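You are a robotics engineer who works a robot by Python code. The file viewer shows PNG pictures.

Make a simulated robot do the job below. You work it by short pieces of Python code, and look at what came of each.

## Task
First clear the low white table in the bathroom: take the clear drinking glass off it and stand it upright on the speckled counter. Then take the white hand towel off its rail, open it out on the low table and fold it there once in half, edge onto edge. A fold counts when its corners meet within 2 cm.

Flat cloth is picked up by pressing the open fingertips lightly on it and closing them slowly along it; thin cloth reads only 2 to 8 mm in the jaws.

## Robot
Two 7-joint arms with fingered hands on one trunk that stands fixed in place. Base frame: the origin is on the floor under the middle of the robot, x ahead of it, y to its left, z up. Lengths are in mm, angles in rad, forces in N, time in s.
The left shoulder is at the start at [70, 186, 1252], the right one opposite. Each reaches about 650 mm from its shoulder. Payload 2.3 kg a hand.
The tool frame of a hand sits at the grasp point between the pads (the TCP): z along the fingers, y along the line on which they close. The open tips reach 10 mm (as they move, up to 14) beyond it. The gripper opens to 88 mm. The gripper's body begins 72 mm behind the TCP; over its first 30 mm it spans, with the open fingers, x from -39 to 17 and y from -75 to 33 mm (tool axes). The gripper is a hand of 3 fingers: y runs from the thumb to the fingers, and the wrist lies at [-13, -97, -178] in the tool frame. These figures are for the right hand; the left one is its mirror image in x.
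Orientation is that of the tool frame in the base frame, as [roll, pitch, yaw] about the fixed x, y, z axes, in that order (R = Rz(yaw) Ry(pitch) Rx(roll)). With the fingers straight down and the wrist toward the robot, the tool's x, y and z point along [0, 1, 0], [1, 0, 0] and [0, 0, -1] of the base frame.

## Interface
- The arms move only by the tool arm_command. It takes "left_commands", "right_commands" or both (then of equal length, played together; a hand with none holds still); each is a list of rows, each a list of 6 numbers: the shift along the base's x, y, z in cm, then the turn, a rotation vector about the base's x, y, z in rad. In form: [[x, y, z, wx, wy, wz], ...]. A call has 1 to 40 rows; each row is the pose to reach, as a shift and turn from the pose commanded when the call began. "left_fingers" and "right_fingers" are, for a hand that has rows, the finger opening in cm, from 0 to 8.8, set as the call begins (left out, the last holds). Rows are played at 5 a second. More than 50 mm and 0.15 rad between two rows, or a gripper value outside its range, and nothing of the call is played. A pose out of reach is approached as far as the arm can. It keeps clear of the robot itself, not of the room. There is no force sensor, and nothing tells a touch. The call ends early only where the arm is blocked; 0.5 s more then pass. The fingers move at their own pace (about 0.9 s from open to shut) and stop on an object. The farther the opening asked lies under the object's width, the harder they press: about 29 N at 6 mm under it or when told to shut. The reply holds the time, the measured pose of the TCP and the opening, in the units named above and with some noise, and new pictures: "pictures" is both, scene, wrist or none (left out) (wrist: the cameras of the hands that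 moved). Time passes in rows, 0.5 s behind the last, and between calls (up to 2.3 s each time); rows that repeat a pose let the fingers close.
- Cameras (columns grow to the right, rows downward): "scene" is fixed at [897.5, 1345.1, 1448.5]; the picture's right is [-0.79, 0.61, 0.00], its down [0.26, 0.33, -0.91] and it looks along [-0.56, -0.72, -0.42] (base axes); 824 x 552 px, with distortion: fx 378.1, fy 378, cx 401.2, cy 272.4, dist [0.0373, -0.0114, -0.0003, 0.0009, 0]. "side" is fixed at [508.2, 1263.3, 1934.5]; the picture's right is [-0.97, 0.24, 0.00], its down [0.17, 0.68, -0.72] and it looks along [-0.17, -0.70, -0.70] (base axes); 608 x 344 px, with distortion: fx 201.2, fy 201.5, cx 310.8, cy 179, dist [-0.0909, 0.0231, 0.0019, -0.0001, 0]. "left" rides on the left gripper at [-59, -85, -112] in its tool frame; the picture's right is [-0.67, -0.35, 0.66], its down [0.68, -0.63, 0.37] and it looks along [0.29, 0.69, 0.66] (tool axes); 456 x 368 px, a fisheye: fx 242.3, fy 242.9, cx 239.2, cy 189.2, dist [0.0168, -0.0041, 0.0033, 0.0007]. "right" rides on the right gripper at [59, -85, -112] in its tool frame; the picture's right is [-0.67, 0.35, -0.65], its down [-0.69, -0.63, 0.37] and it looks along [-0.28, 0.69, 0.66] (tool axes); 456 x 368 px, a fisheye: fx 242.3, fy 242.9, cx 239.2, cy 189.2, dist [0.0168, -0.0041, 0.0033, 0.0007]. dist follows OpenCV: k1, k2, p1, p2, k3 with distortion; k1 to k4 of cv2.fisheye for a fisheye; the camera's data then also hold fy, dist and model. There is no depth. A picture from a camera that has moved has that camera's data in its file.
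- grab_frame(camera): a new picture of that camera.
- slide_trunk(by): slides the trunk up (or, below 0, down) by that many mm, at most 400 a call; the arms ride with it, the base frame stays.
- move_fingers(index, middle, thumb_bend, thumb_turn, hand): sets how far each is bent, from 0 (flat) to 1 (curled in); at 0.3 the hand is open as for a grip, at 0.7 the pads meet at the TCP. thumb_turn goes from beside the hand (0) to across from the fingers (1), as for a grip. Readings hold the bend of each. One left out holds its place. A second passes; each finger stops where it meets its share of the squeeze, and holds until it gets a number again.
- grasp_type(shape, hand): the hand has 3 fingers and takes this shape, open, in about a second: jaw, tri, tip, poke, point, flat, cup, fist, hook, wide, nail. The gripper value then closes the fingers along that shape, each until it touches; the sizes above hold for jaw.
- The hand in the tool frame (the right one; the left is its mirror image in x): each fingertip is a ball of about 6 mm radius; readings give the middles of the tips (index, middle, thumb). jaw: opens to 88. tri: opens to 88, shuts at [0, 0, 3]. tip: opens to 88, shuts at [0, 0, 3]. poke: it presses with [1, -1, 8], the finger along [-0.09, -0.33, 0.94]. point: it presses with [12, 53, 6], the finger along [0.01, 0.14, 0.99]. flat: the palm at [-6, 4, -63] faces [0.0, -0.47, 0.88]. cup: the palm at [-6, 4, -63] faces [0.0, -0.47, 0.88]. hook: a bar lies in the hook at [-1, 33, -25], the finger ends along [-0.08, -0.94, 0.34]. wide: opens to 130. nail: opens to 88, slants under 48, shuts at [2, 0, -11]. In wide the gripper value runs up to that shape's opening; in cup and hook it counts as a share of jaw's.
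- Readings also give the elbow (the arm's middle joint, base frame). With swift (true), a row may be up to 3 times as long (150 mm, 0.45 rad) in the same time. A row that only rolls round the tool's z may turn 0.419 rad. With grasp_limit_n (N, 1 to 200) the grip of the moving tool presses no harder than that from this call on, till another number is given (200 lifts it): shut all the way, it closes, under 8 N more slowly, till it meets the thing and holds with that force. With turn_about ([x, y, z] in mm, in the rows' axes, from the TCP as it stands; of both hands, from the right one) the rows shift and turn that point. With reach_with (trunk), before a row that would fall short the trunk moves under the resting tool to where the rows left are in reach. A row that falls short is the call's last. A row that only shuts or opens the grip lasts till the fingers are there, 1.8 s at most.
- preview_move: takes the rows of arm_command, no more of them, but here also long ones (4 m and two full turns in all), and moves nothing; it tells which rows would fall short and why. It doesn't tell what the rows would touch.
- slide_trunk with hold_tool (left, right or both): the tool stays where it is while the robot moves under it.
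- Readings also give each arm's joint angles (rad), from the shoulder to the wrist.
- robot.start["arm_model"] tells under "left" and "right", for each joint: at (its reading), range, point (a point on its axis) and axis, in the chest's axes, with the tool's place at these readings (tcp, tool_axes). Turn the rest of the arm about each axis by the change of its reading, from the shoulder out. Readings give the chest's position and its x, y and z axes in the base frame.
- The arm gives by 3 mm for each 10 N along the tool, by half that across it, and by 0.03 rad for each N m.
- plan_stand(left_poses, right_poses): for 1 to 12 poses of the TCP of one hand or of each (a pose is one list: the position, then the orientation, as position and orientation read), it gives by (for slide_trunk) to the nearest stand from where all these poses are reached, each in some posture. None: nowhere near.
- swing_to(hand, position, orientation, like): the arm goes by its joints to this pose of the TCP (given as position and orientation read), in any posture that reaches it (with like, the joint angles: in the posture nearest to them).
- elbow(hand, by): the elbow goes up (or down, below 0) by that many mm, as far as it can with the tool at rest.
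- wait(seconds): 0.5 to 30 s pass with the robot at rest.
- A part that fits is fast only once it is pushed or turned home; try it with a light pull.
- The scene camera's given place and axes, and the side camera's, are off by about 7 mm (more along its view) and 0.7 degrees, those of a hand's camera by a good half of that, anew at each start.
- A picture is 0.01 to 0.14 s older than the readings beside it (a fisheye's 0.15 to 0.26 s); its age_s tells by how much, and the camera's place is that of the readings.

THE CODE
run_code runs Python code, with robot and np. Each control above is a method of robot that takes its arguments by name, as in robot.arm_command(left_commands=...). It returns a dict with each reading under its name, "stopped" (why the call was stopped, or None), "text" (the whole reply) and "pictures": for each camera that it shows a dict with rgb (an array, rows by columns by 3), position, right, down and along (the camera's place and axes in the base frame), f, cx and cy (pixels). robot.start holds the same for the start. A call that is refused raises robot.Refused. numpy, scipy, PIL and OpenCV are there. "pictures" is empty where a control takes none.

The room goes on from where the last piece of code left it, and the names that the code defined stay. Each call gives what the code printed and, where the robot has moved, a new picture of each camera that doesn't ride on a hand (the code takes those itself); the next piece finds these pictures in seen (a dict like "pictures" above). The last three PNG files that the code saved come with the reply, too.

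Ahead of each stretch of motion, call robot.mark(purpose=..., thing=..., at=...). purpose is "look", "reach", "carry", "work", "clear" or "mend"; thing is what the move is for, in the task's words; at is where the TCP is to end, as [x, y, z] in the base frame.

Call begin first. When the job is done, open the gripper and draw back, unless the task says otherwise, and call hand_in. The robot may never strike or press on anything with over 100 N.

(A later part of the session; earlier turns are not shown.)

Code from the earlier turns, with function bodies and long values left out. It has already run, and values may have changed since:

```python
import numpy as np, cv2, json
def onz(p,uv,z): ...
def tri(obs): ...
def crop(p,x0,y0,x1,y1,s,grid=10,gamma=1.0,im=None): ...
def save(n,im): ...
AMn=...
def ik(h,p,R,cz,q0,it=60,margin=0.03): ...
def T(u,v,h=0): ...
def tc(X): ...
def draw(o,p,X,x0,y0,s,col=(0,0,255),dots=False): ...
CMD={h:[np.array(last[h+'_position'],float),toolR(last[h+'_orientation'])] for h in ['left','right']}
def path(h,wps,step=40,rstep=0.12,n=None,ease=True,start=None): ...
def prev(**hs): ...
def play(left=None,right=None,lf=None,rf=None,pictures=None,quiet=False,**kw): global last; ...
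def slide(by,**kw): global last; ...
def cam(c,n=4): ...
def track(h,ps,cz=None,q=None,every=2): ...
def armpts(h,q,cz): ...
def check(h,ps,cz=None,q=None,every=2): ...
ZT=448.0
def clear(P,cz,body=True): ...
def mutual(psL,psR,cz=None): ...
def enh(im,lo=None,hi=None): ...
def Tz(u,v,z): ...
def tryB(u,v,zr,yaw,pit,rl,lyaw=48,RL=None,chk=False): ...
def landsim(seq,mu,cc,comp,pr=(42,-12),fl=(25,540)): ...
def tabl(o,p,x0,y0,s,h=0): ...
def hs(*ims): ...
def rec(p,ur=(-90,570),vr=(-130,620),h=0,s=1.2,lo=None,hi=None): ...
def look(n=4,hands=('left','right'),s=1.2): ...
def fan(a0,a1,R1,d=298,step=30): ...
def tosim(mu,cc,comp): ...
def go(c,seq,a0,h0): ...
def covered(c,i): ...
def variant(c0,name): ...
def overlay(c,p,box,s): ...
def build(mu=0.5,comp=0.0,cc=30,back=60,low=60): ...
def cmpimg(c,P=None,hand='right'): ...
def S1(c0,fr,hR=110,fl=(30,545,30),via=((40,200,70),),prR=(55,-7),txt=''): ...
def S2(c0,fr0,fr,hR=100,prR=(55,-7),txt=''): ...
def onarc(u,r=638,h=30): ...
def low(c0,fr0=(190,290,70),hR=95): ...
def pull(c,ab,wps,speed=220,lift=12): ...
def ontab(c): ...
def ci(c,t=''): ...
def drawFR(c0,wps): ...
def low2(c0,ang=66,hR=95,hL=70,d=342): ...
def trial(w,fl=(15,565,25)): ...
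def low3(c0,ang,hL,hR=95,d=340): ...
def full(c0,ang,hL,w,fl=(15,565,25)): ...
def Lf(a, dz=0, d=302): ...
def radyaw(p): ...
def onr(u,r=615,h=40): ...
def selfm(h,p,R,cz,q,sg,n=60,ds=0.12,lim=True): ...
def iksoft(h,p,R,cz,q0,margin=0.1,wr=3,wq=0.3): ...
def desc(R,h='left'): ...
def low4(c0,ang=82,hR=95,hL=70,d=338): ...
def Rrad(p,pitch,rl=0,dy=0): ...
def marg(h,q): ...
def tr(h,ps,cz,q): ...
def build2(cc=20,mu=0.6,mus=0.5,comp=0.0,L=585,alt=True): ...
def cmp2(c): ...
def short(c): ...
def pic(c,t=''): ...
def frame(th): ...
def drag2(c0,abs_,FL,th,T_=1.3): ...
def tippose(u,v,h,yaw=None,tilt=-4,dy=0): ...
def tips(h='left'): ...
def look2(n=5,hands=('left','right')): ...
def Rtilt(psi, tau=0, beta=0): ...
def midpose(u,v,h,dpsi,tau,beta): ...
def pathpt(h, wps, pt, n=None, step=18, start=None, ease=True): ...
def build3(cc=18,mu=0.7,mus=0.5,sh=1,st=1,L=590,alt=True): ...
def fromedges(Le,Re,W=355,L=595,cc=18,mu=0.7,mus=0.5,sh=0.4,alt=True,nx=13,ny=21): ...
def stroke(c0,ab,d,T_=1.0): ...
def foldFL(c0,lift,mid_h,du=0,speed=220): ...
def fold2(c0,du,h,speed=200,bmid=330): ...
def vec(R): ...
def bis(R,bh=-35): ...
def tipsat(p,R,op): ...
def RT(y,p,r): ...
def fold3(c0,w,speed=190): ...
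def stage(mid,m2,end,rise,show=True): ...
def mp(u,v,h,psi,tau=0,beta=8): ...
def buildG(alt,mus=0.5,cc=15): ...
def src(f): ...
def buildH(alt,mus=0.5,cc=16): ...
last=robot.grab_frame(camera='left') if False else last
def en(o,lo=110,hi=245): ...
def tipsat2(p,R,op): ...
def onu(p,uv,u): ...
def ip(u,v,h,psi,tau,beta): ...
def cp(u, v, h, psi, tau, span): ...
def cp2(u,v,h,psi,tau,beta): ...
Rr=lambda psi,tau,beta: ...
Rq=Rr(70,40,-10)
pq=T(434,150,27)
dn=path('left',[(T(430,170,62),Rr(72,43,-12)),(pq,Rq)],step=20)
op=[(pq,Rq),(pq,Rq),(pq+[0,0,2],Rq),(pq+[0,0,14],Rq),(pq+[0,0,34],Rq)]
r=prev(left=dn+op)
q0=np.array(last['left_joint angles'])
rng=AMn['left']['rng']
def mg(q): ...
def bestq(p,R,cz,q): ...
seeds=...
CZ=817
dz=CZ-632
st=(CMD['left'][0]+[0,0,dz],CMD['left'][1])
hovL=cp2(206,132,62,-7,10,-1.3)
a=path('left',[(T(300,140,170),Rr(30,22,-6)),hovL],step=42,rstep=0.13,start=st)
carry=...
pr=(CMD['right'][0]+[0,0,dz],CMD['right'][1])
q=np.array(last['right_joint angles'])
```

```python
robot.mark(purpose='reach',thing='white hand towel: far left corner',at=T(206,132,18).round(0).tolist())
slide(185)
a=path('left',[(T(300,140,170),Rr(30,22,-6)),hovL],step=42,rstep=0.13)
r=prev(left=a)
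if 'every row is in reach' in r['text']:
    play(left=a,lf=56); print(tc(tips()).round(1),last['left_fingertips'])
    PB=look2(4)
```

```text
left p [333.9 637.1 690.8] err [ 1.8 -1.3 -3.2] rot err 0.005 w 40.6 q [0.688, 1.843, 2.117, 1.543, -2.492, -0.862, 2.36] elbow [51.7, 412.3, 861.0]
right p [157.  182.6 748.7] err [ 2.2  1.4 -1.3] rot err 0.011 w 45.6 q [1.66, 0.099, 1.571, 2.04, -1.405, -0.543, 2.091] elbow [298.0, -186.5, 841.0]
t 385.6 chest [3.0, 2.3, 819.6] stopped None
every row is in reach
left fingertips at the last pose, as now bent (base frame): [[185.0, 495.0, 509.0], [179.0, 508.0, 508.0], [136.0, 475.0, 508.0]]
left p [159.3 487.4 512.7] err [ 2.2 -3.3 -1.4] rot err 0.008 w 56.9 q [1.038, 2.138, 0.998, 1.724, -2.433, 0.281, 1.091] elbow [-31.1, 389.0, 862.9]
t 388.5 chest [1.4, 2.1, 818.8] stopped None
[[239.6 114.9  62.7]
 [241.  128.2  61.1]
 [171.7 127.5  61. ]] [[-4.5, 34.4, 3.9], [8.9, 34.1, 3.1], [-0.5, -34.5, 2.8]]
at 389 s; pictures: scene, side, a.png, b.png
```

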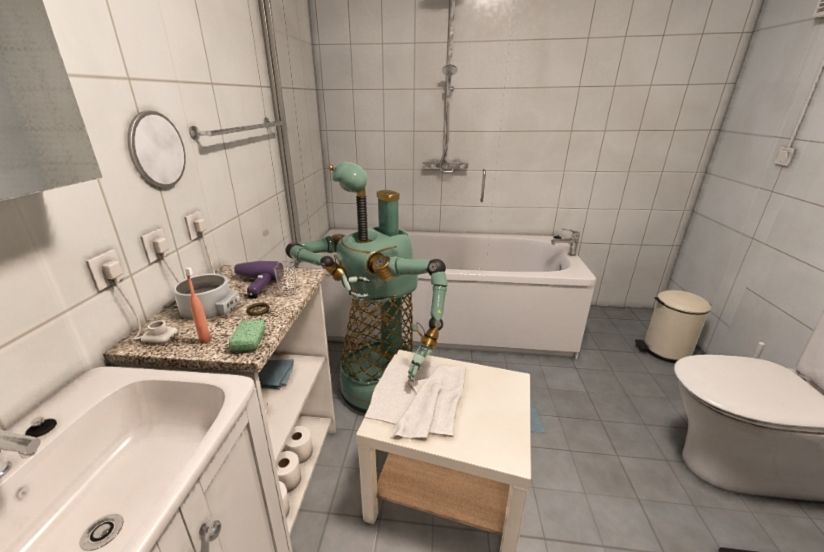

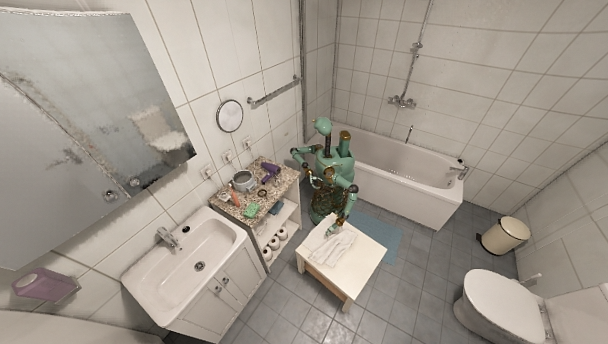

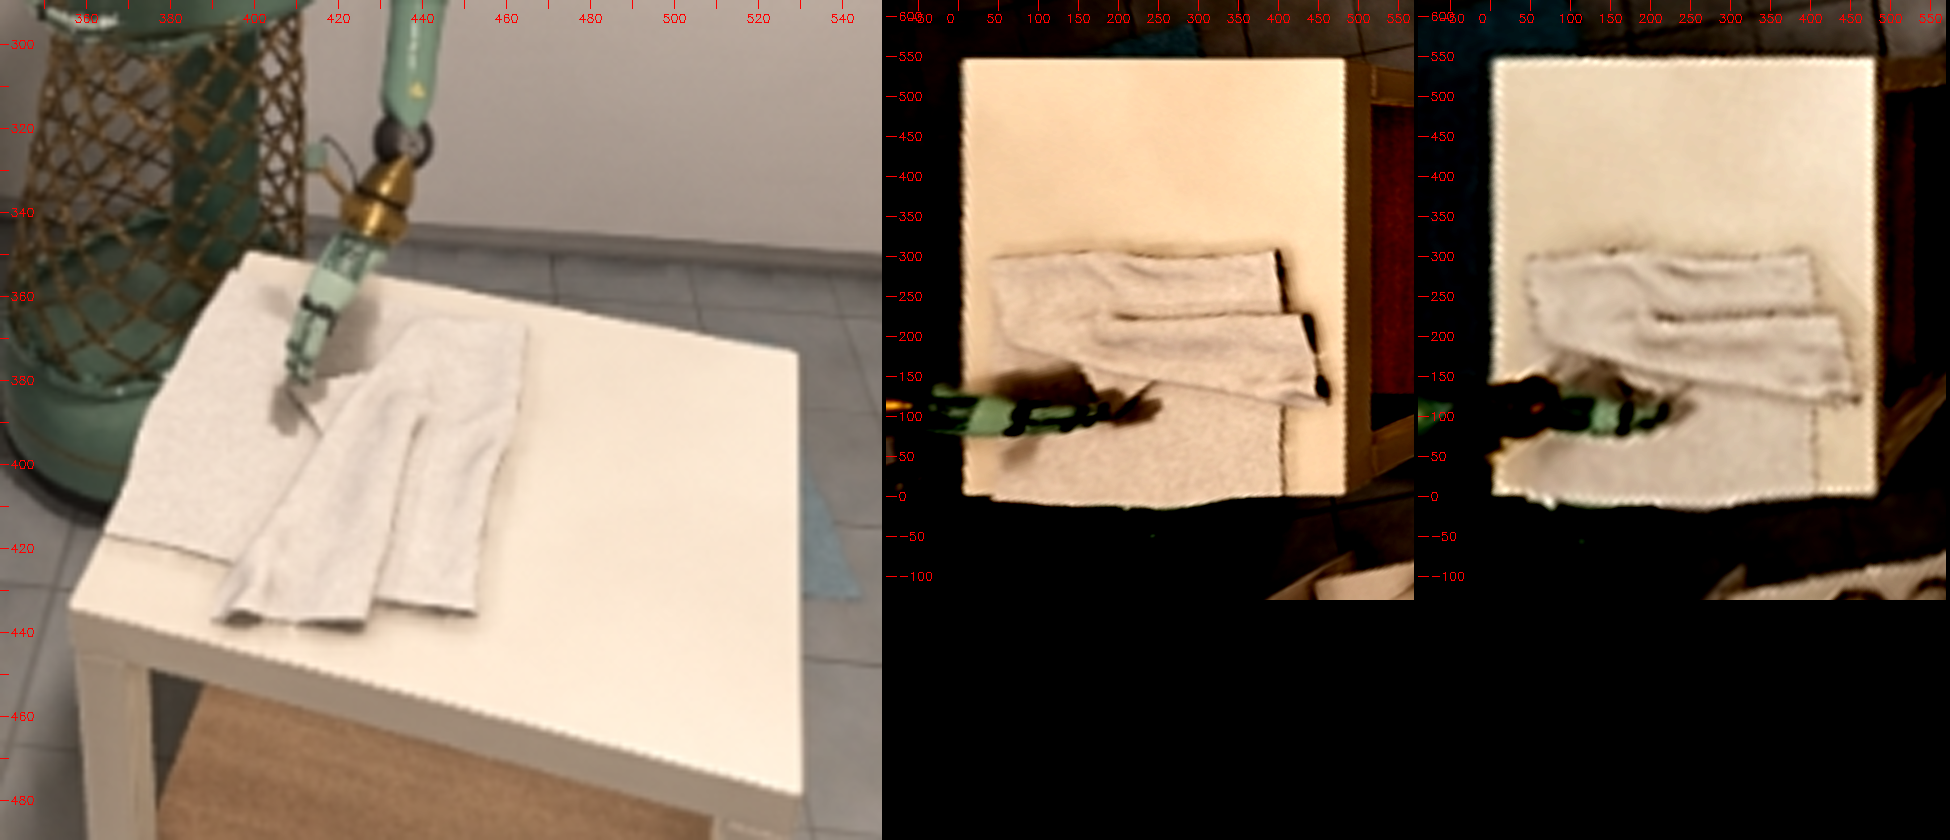

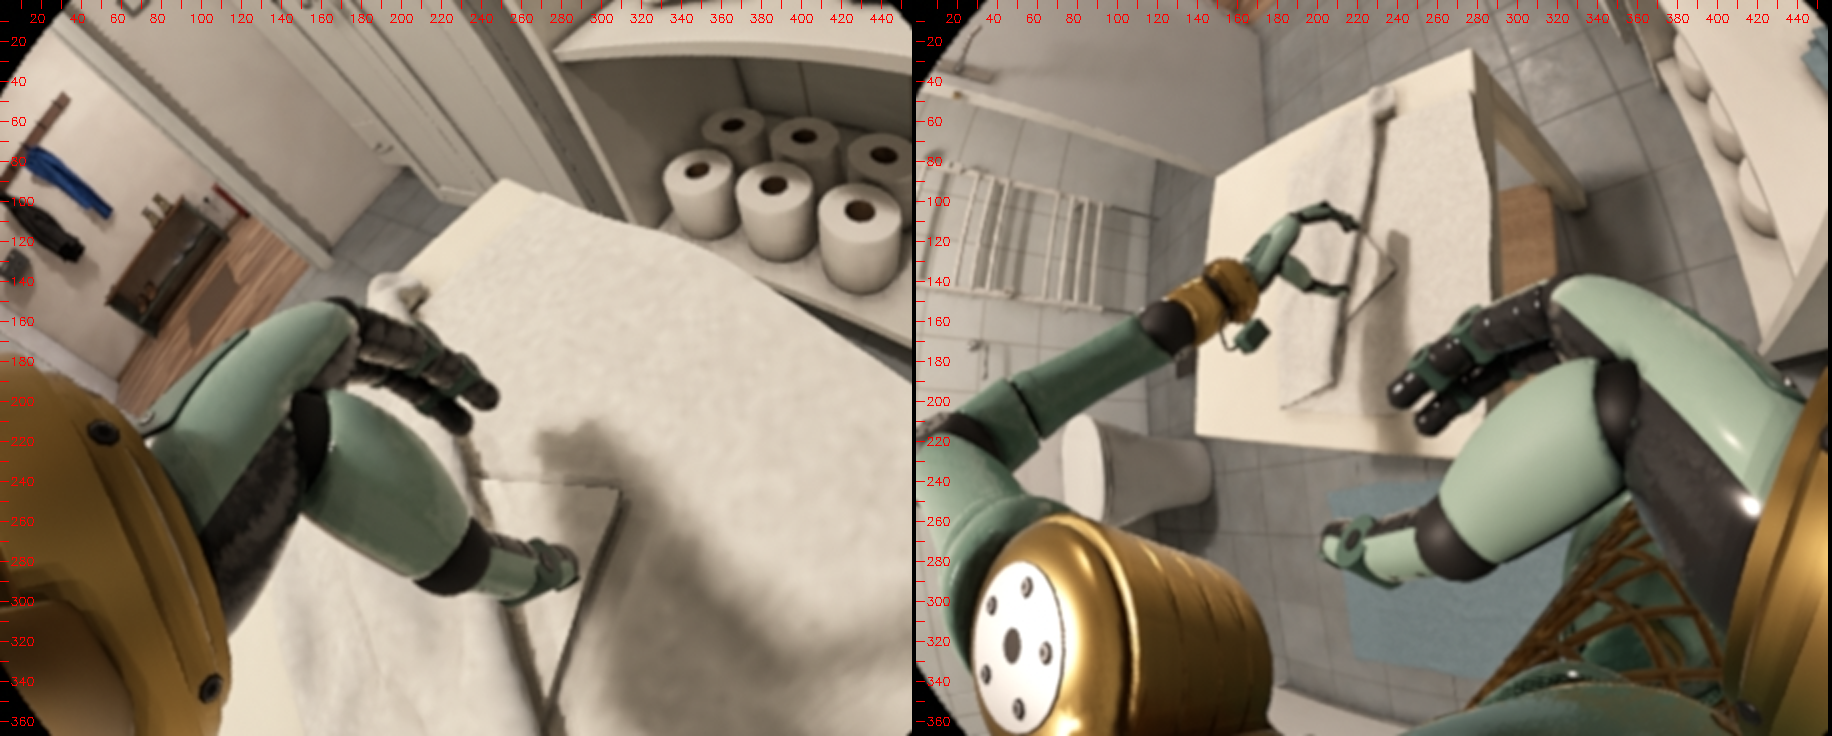

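```python
L=PB['left']; R_=PB['right']; x0,y0,s=215,195,5.5
o=enh(crop(L,x0,y0,345,368,s),90,240)
draw(o,L,np.array([T(241,128,9),T(172,128,9),T(204,107,9)]),x0,y0,s,col=(255,0,0),dots=True)
save('a.png',hs(o,enh(crop(R_,200,95,260,175,11),90,240)))
X,res=tri([(R_,(238.5,134.5)),(L,(310,244.5))]); print(tc(X),res)
for uv in [(310,244.5),(280,242),(243,238),(296,283),(285,320),(274,352),(246,262),(256,305),(268,345),(236,232)]: print(uv,tc(onz(L,uv,ZT+9)).round(0),tc(onz(L,uv,ZT+18)).round(0))
```

```text
[200.7 100.3  16.6] [array([-0.1, -0.3]), array([0.6, 0.5])]
(310, 244.5) [205. 101.   9.] [201. 100.  18.]
(280, 242) [226. 118.   9.] [220. 117.  18.]
(243, 238) [256. 144.   9.] [249. 142.  18.]
(296, 283) [188. 128.   9.] [184. 127.  18.]
(285, 320) [169. 152.   9.] [166. 149.  18.]
(274, 352) [153. 173.   9.] [151. 170.  18.]
(246, 262) [233. 154.   9.] [228. 151.  18.]
(256, 305) [194. 166.   9.] [190. 163.  18.]
(268, 345) [160. 175.   9.] [158. 171.  18.]
(236, 232) [267. 147.   9.] [260. 144.  18.]
at 389 s; pictures: a.png
```

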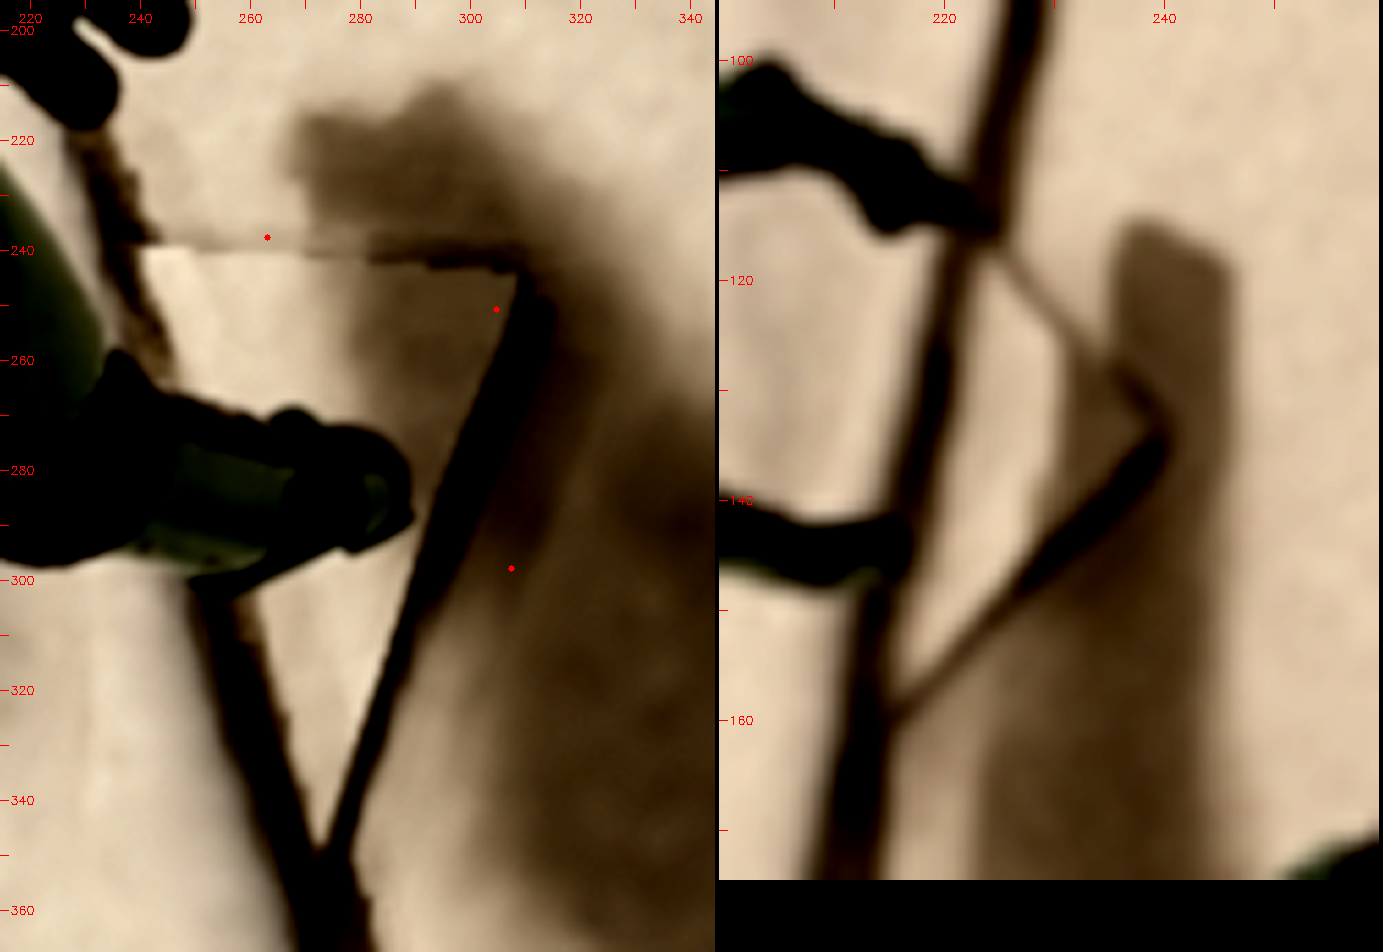

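```python
gL=cp2(207,131,14.0,-14,15,-2.3)
dn=path('left',[(gL[0]+[0,0,12],gL[1]),gL],step=16)
r=prev(left=dn)
if 'every row is in reach' in r['text']:
    play(left=dn); print(tc(tips()).round(1),last['left_fingertips'])
    L=cam('left',3); R_=cam('right',3)
    save('a.png',hs(enh(crop(L,195,160,365,368,4.8),60,235),enh(crop(R_,195,90,265,175,11),60,240)))
```

```text
every row is in reach
left fingertips at the last pose, as now bent (base frame): [[194.0, 495.0, 463.0], [189.0, 508.0, 460.0], [128.0, 475.0, 460.0]]
left p [160.8 489.1 464. ] err [ 2.9 -1.4 -2.4] rot err 0.006 w 56.9 q [1.271, 1.868, 0.565, 1.354, -2.328, 0.628, 1.035] elbow [12.1, 409.2, 817.8]
t 390.0 chest [1.5, 2.0, 818.8] stopped None
[[240.4 111.3  14.9]
 [243.4 124.1  12.1]
 [174.6 131.9  12. ]] [[-4.5, 34.4, 3.9], [8.9, 34.1, 3.1], [-0.5, -34.5, 2.8]]
at 390 s; pictures: scene, side, a.png
```

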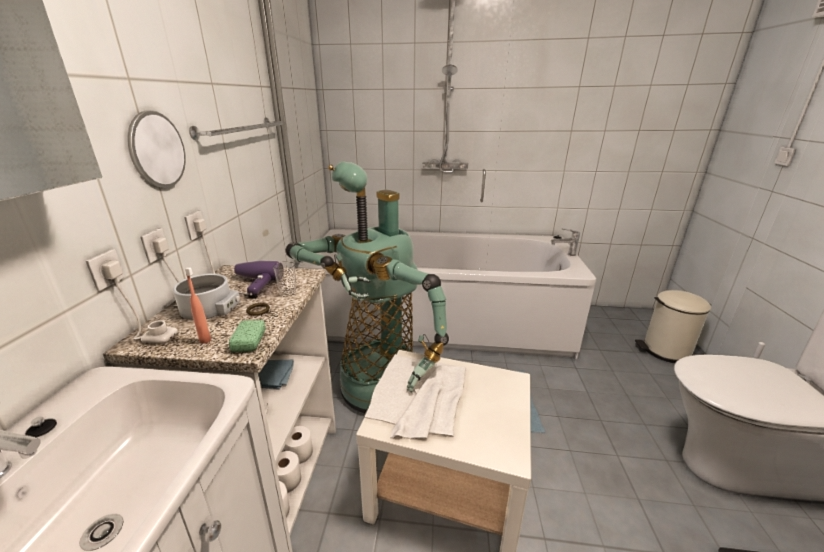

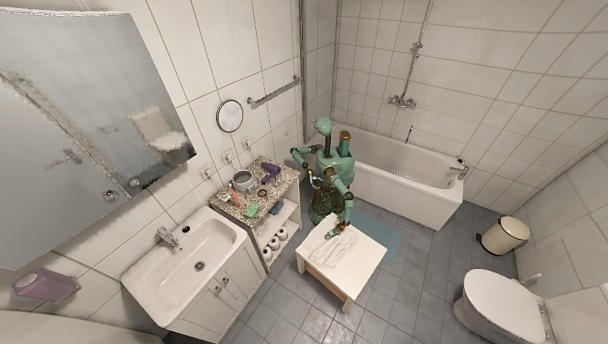

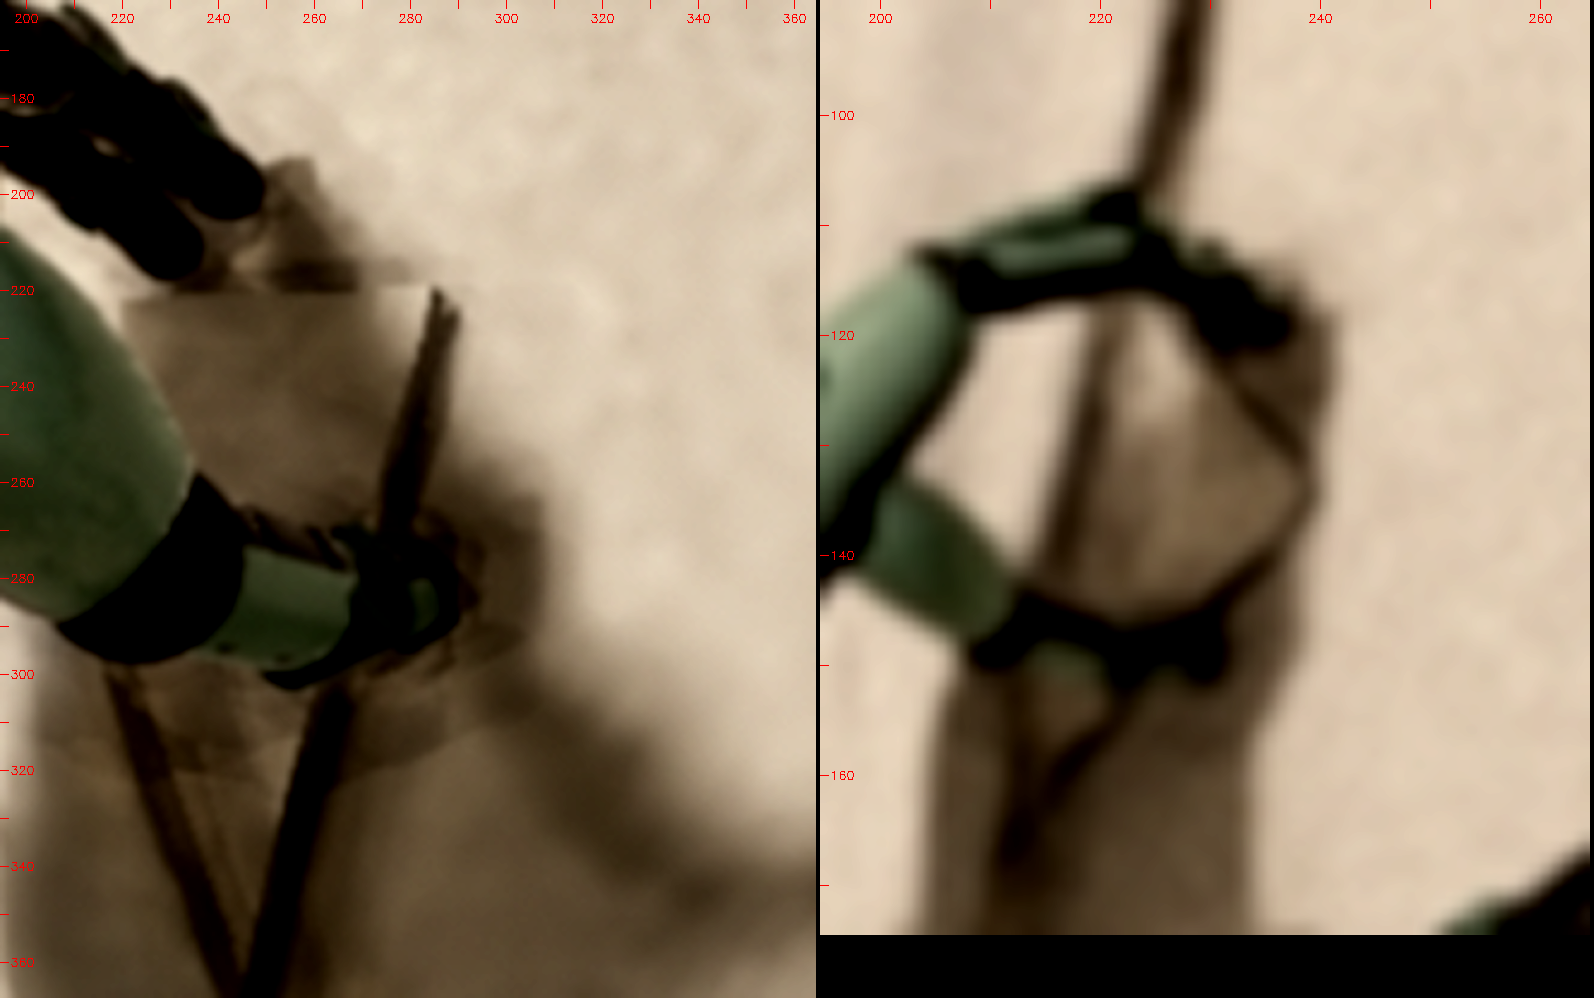

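```python
cl=[cp2(206.5,131,13.8,-14,15,b_) for b_ in [-2.3,-2.4,-2.6,-2.9,-3.3,-3.8,-4.4,-5,-5.5,-5.5,-5.5]]
play(left=cl,lf=0); print(tc(tips()).round(1),last['left_bend'],last['left_fingertips'])
L=cam('left',3); R_=cam('right',3); S=cam('scene',3)
save('a.png',hs(enh(crop(L,195,160,365,368,4.4),60,235),enh(crop(R_,195,90,265,175,9),60,240),enh(crop(S,390,360,440,410,11),80,245)))
```

```text
left p [159.  487.3 463.2] err [ 1.8 -2.8 -3.1] rot err 0.004 w 0.1 q [1.361, 1.89, 0.473, 1.346, -2.283, 0.672, 0.956] elbow [5.1, 408.6, 812.5]
t 392.7 chest [1.5, 1.9, 818.0] stopped None
[[205.  118.6  13.2]
 [210.7 130.9   9. ]
 [191.9 125.5  12. ]] [0.7, 0.71, 0.66, 1.0] [[-5.0, 0.5, 3.5], [9.0, 2.7, 4.3], [-1.6, -13.9, 2.4]]
at 393 s; pictures: scene, side, a.png
```

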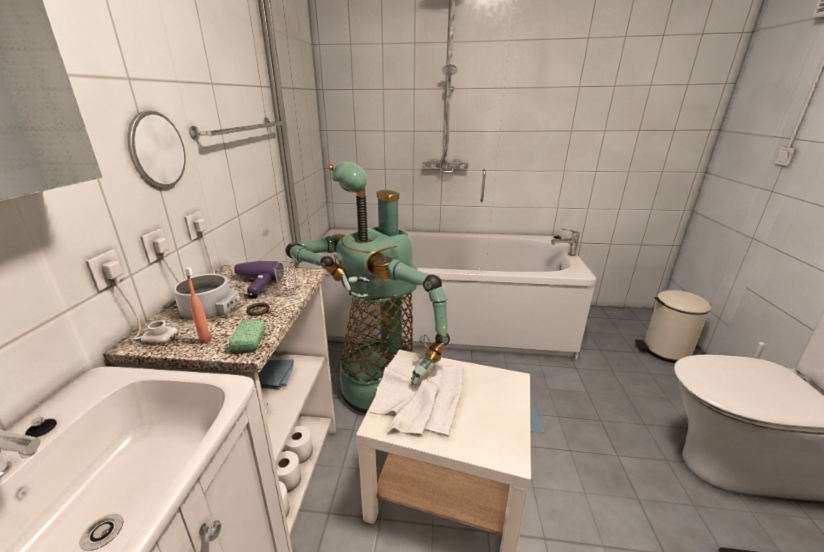

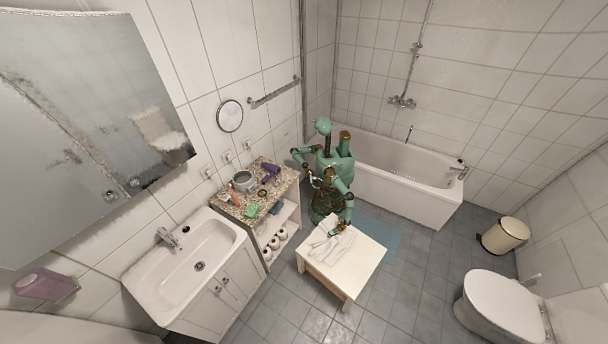

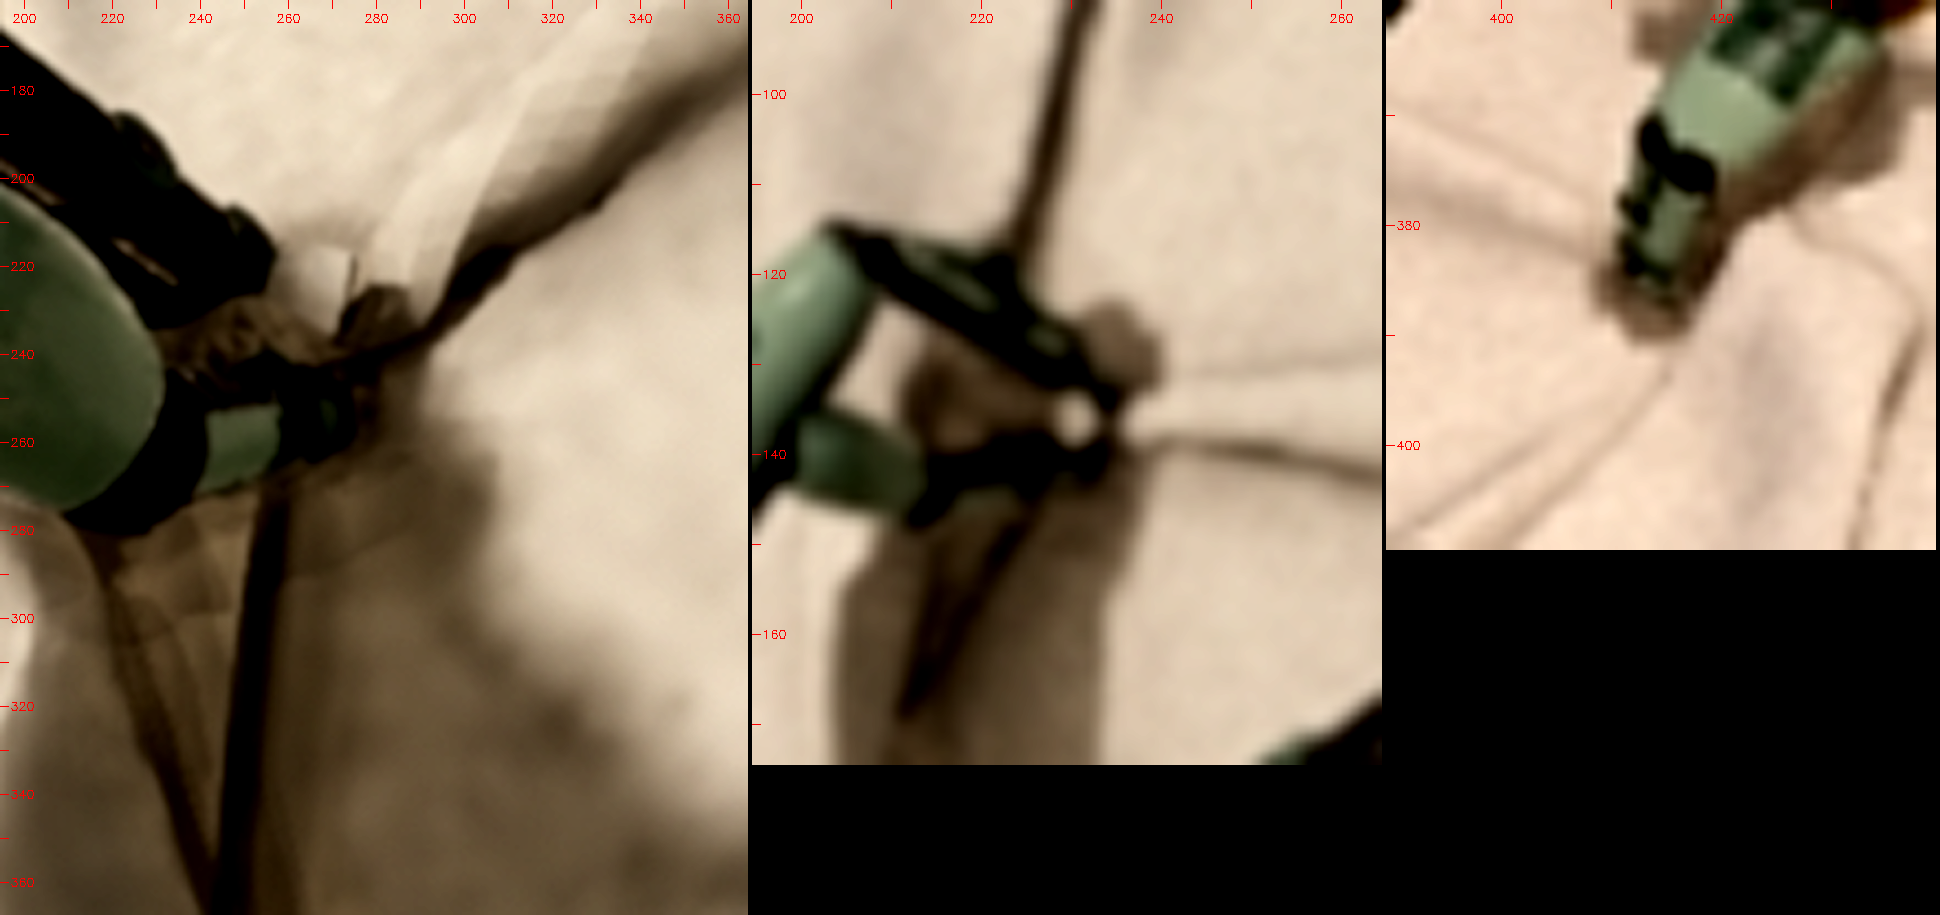

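```python
PB=look2(4); save('c.png',hs(enh(crop(PB['left'],200,170,330,290,7.5),30,220),enh(crop(PB['right'],170,30,300,215,4.8),70,240)))
```

```text
at 393 s; pictures: a.png, b.png, c.png
```

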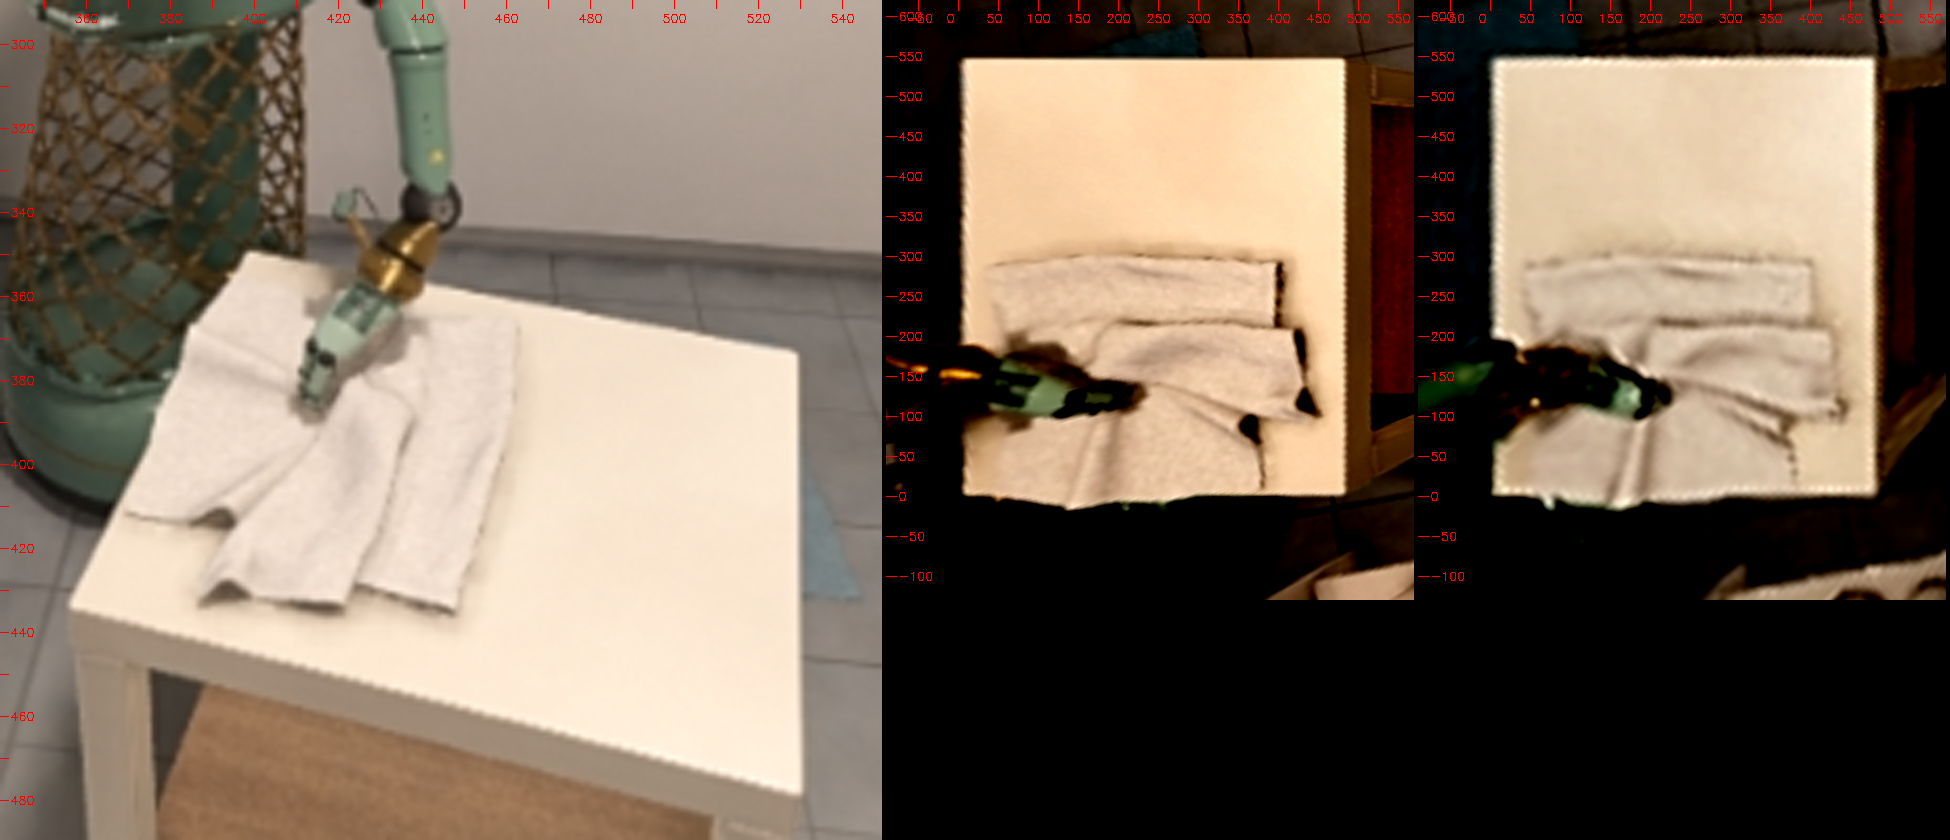

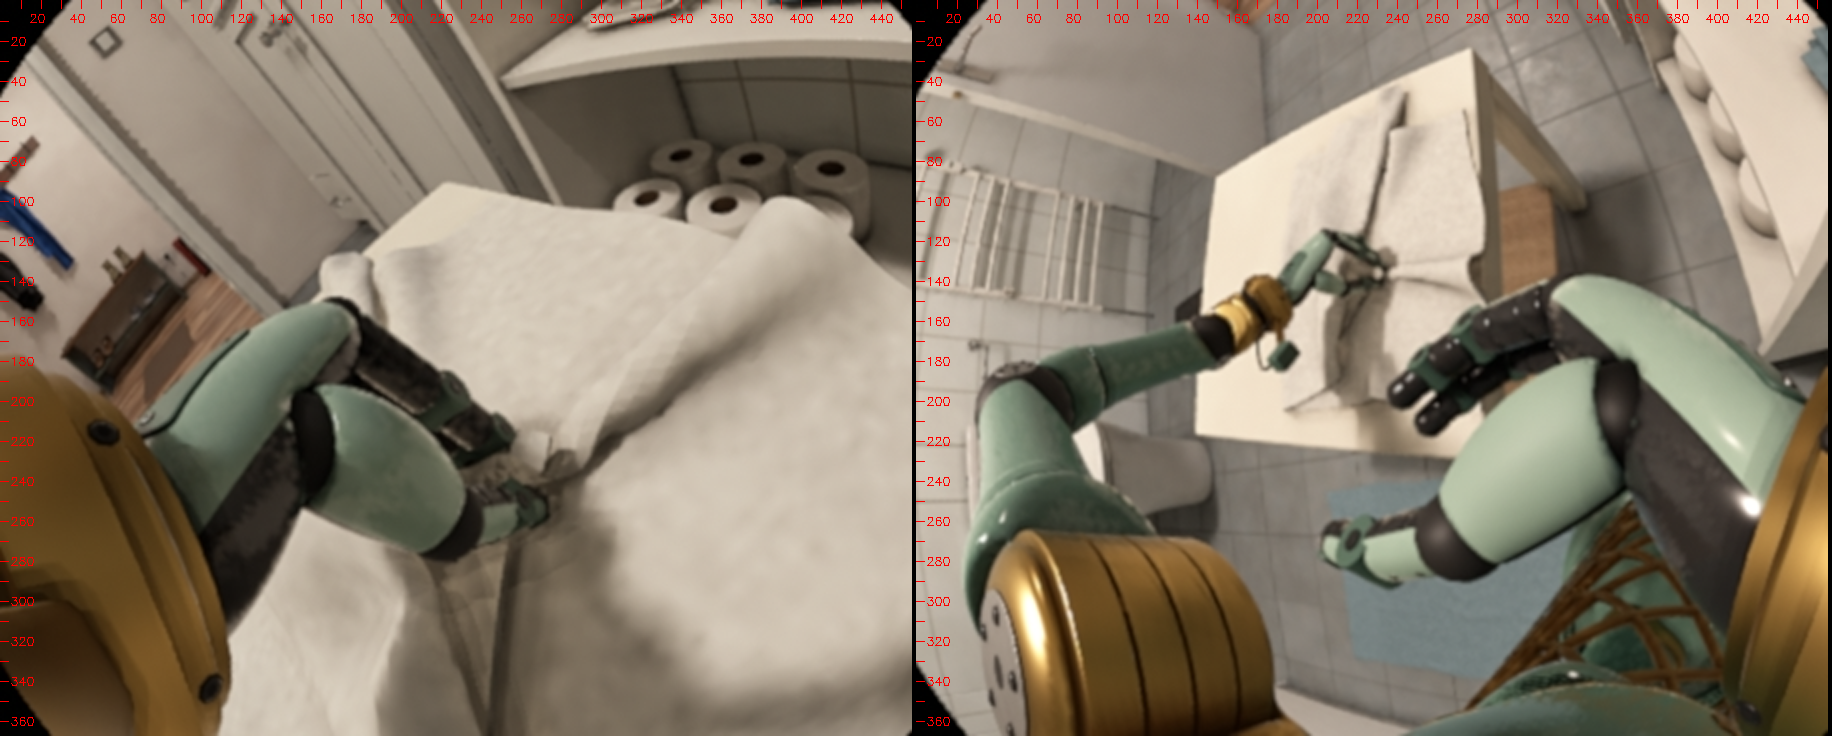

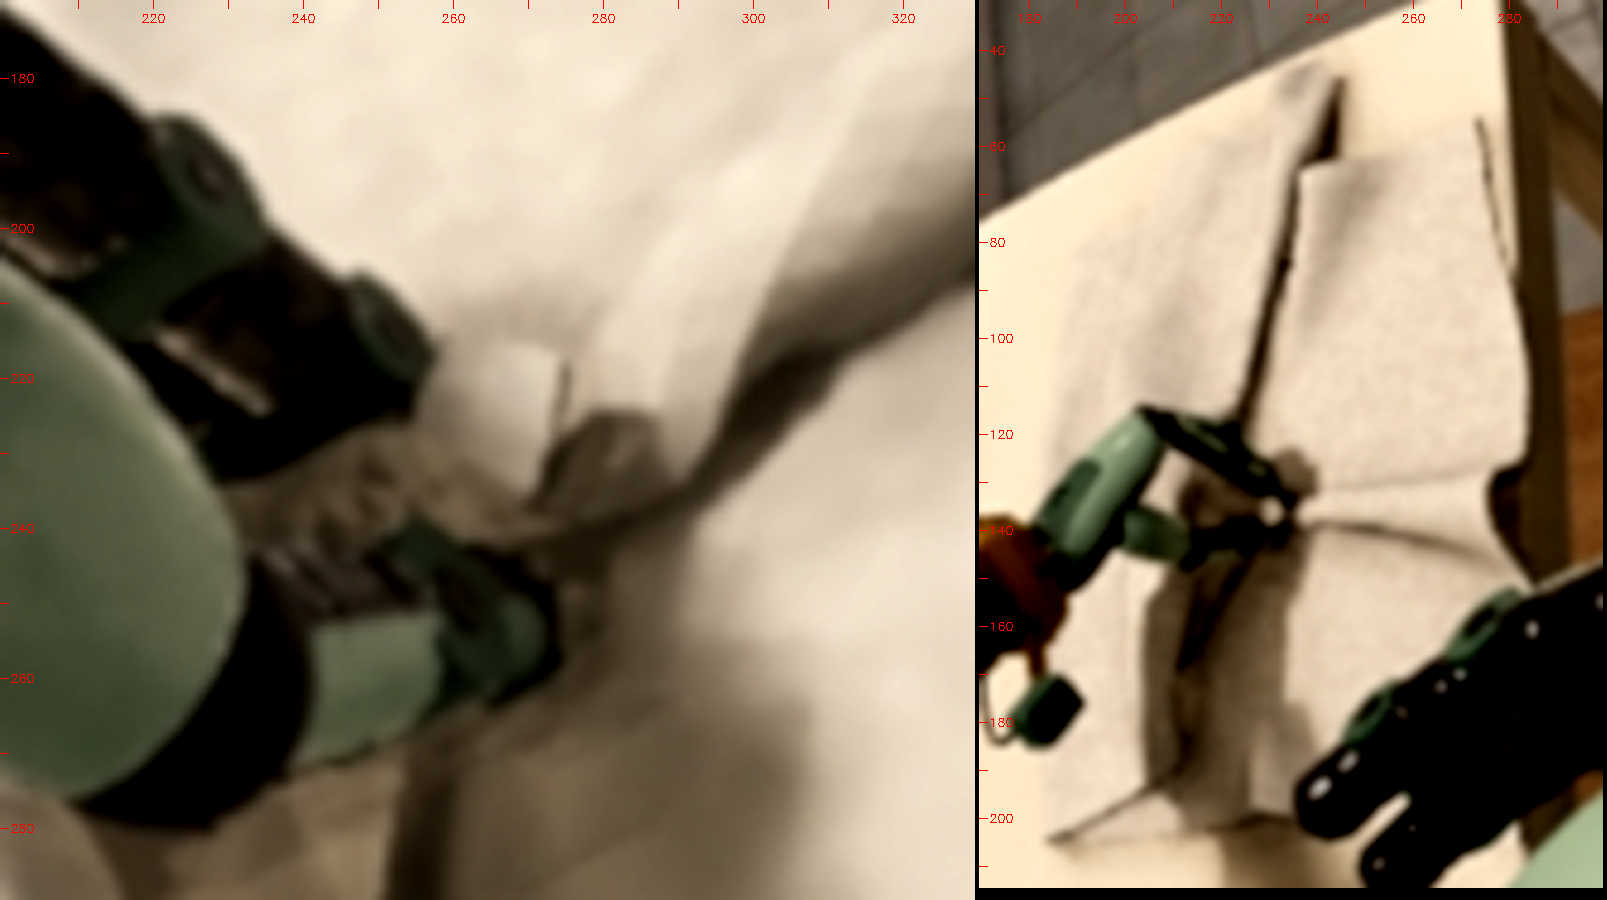

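```python
P0,R0=CMD['left'][0].copy(),CMD['left'][1].copy()
robot.mark(purpose='work',thing='white hand towel: lift the far left corner',at=(P0+[0,0,26]).round(0).tolist())
play(left=[(P0+[0,0,z],R0) for z in (7,16,23,26)]); print(tc(tips()).round(1),last['left_bend'],last['left_fingertips'])
PB=look2(3); save('c.png',hs(enh(crop(PB['left'],200,170,360,340,5.5),30,230),enh(crop(PB['right'],170,30,300,215,4.8),70,240)))
```

```text
left p [158.5 489.4 490.1] err [ 1.3 -0.7 -2.2] rot err 0.003 w 0.1 q [1.14, 1.972, 0.745, 1.452, -2.372, 0.628, 1.026] elbow [-4.2, 403.8, 834.6]
t 394.2 chest [2.1, 4.0, 819.1] stopped None
[[208.1 119.6  40.7]
 [211.1 134.   37.1]
 [194.9 127.4  38.3]] [0.7, 0.71, 0.65, 1.0] [[-5.5, 3.1, 3.2], [9.6, 2.2, 2.8], [-1.0, -11.8, 3.1]]
at 394 s; pictures: scene, side, a.png, b.png, c.png
```

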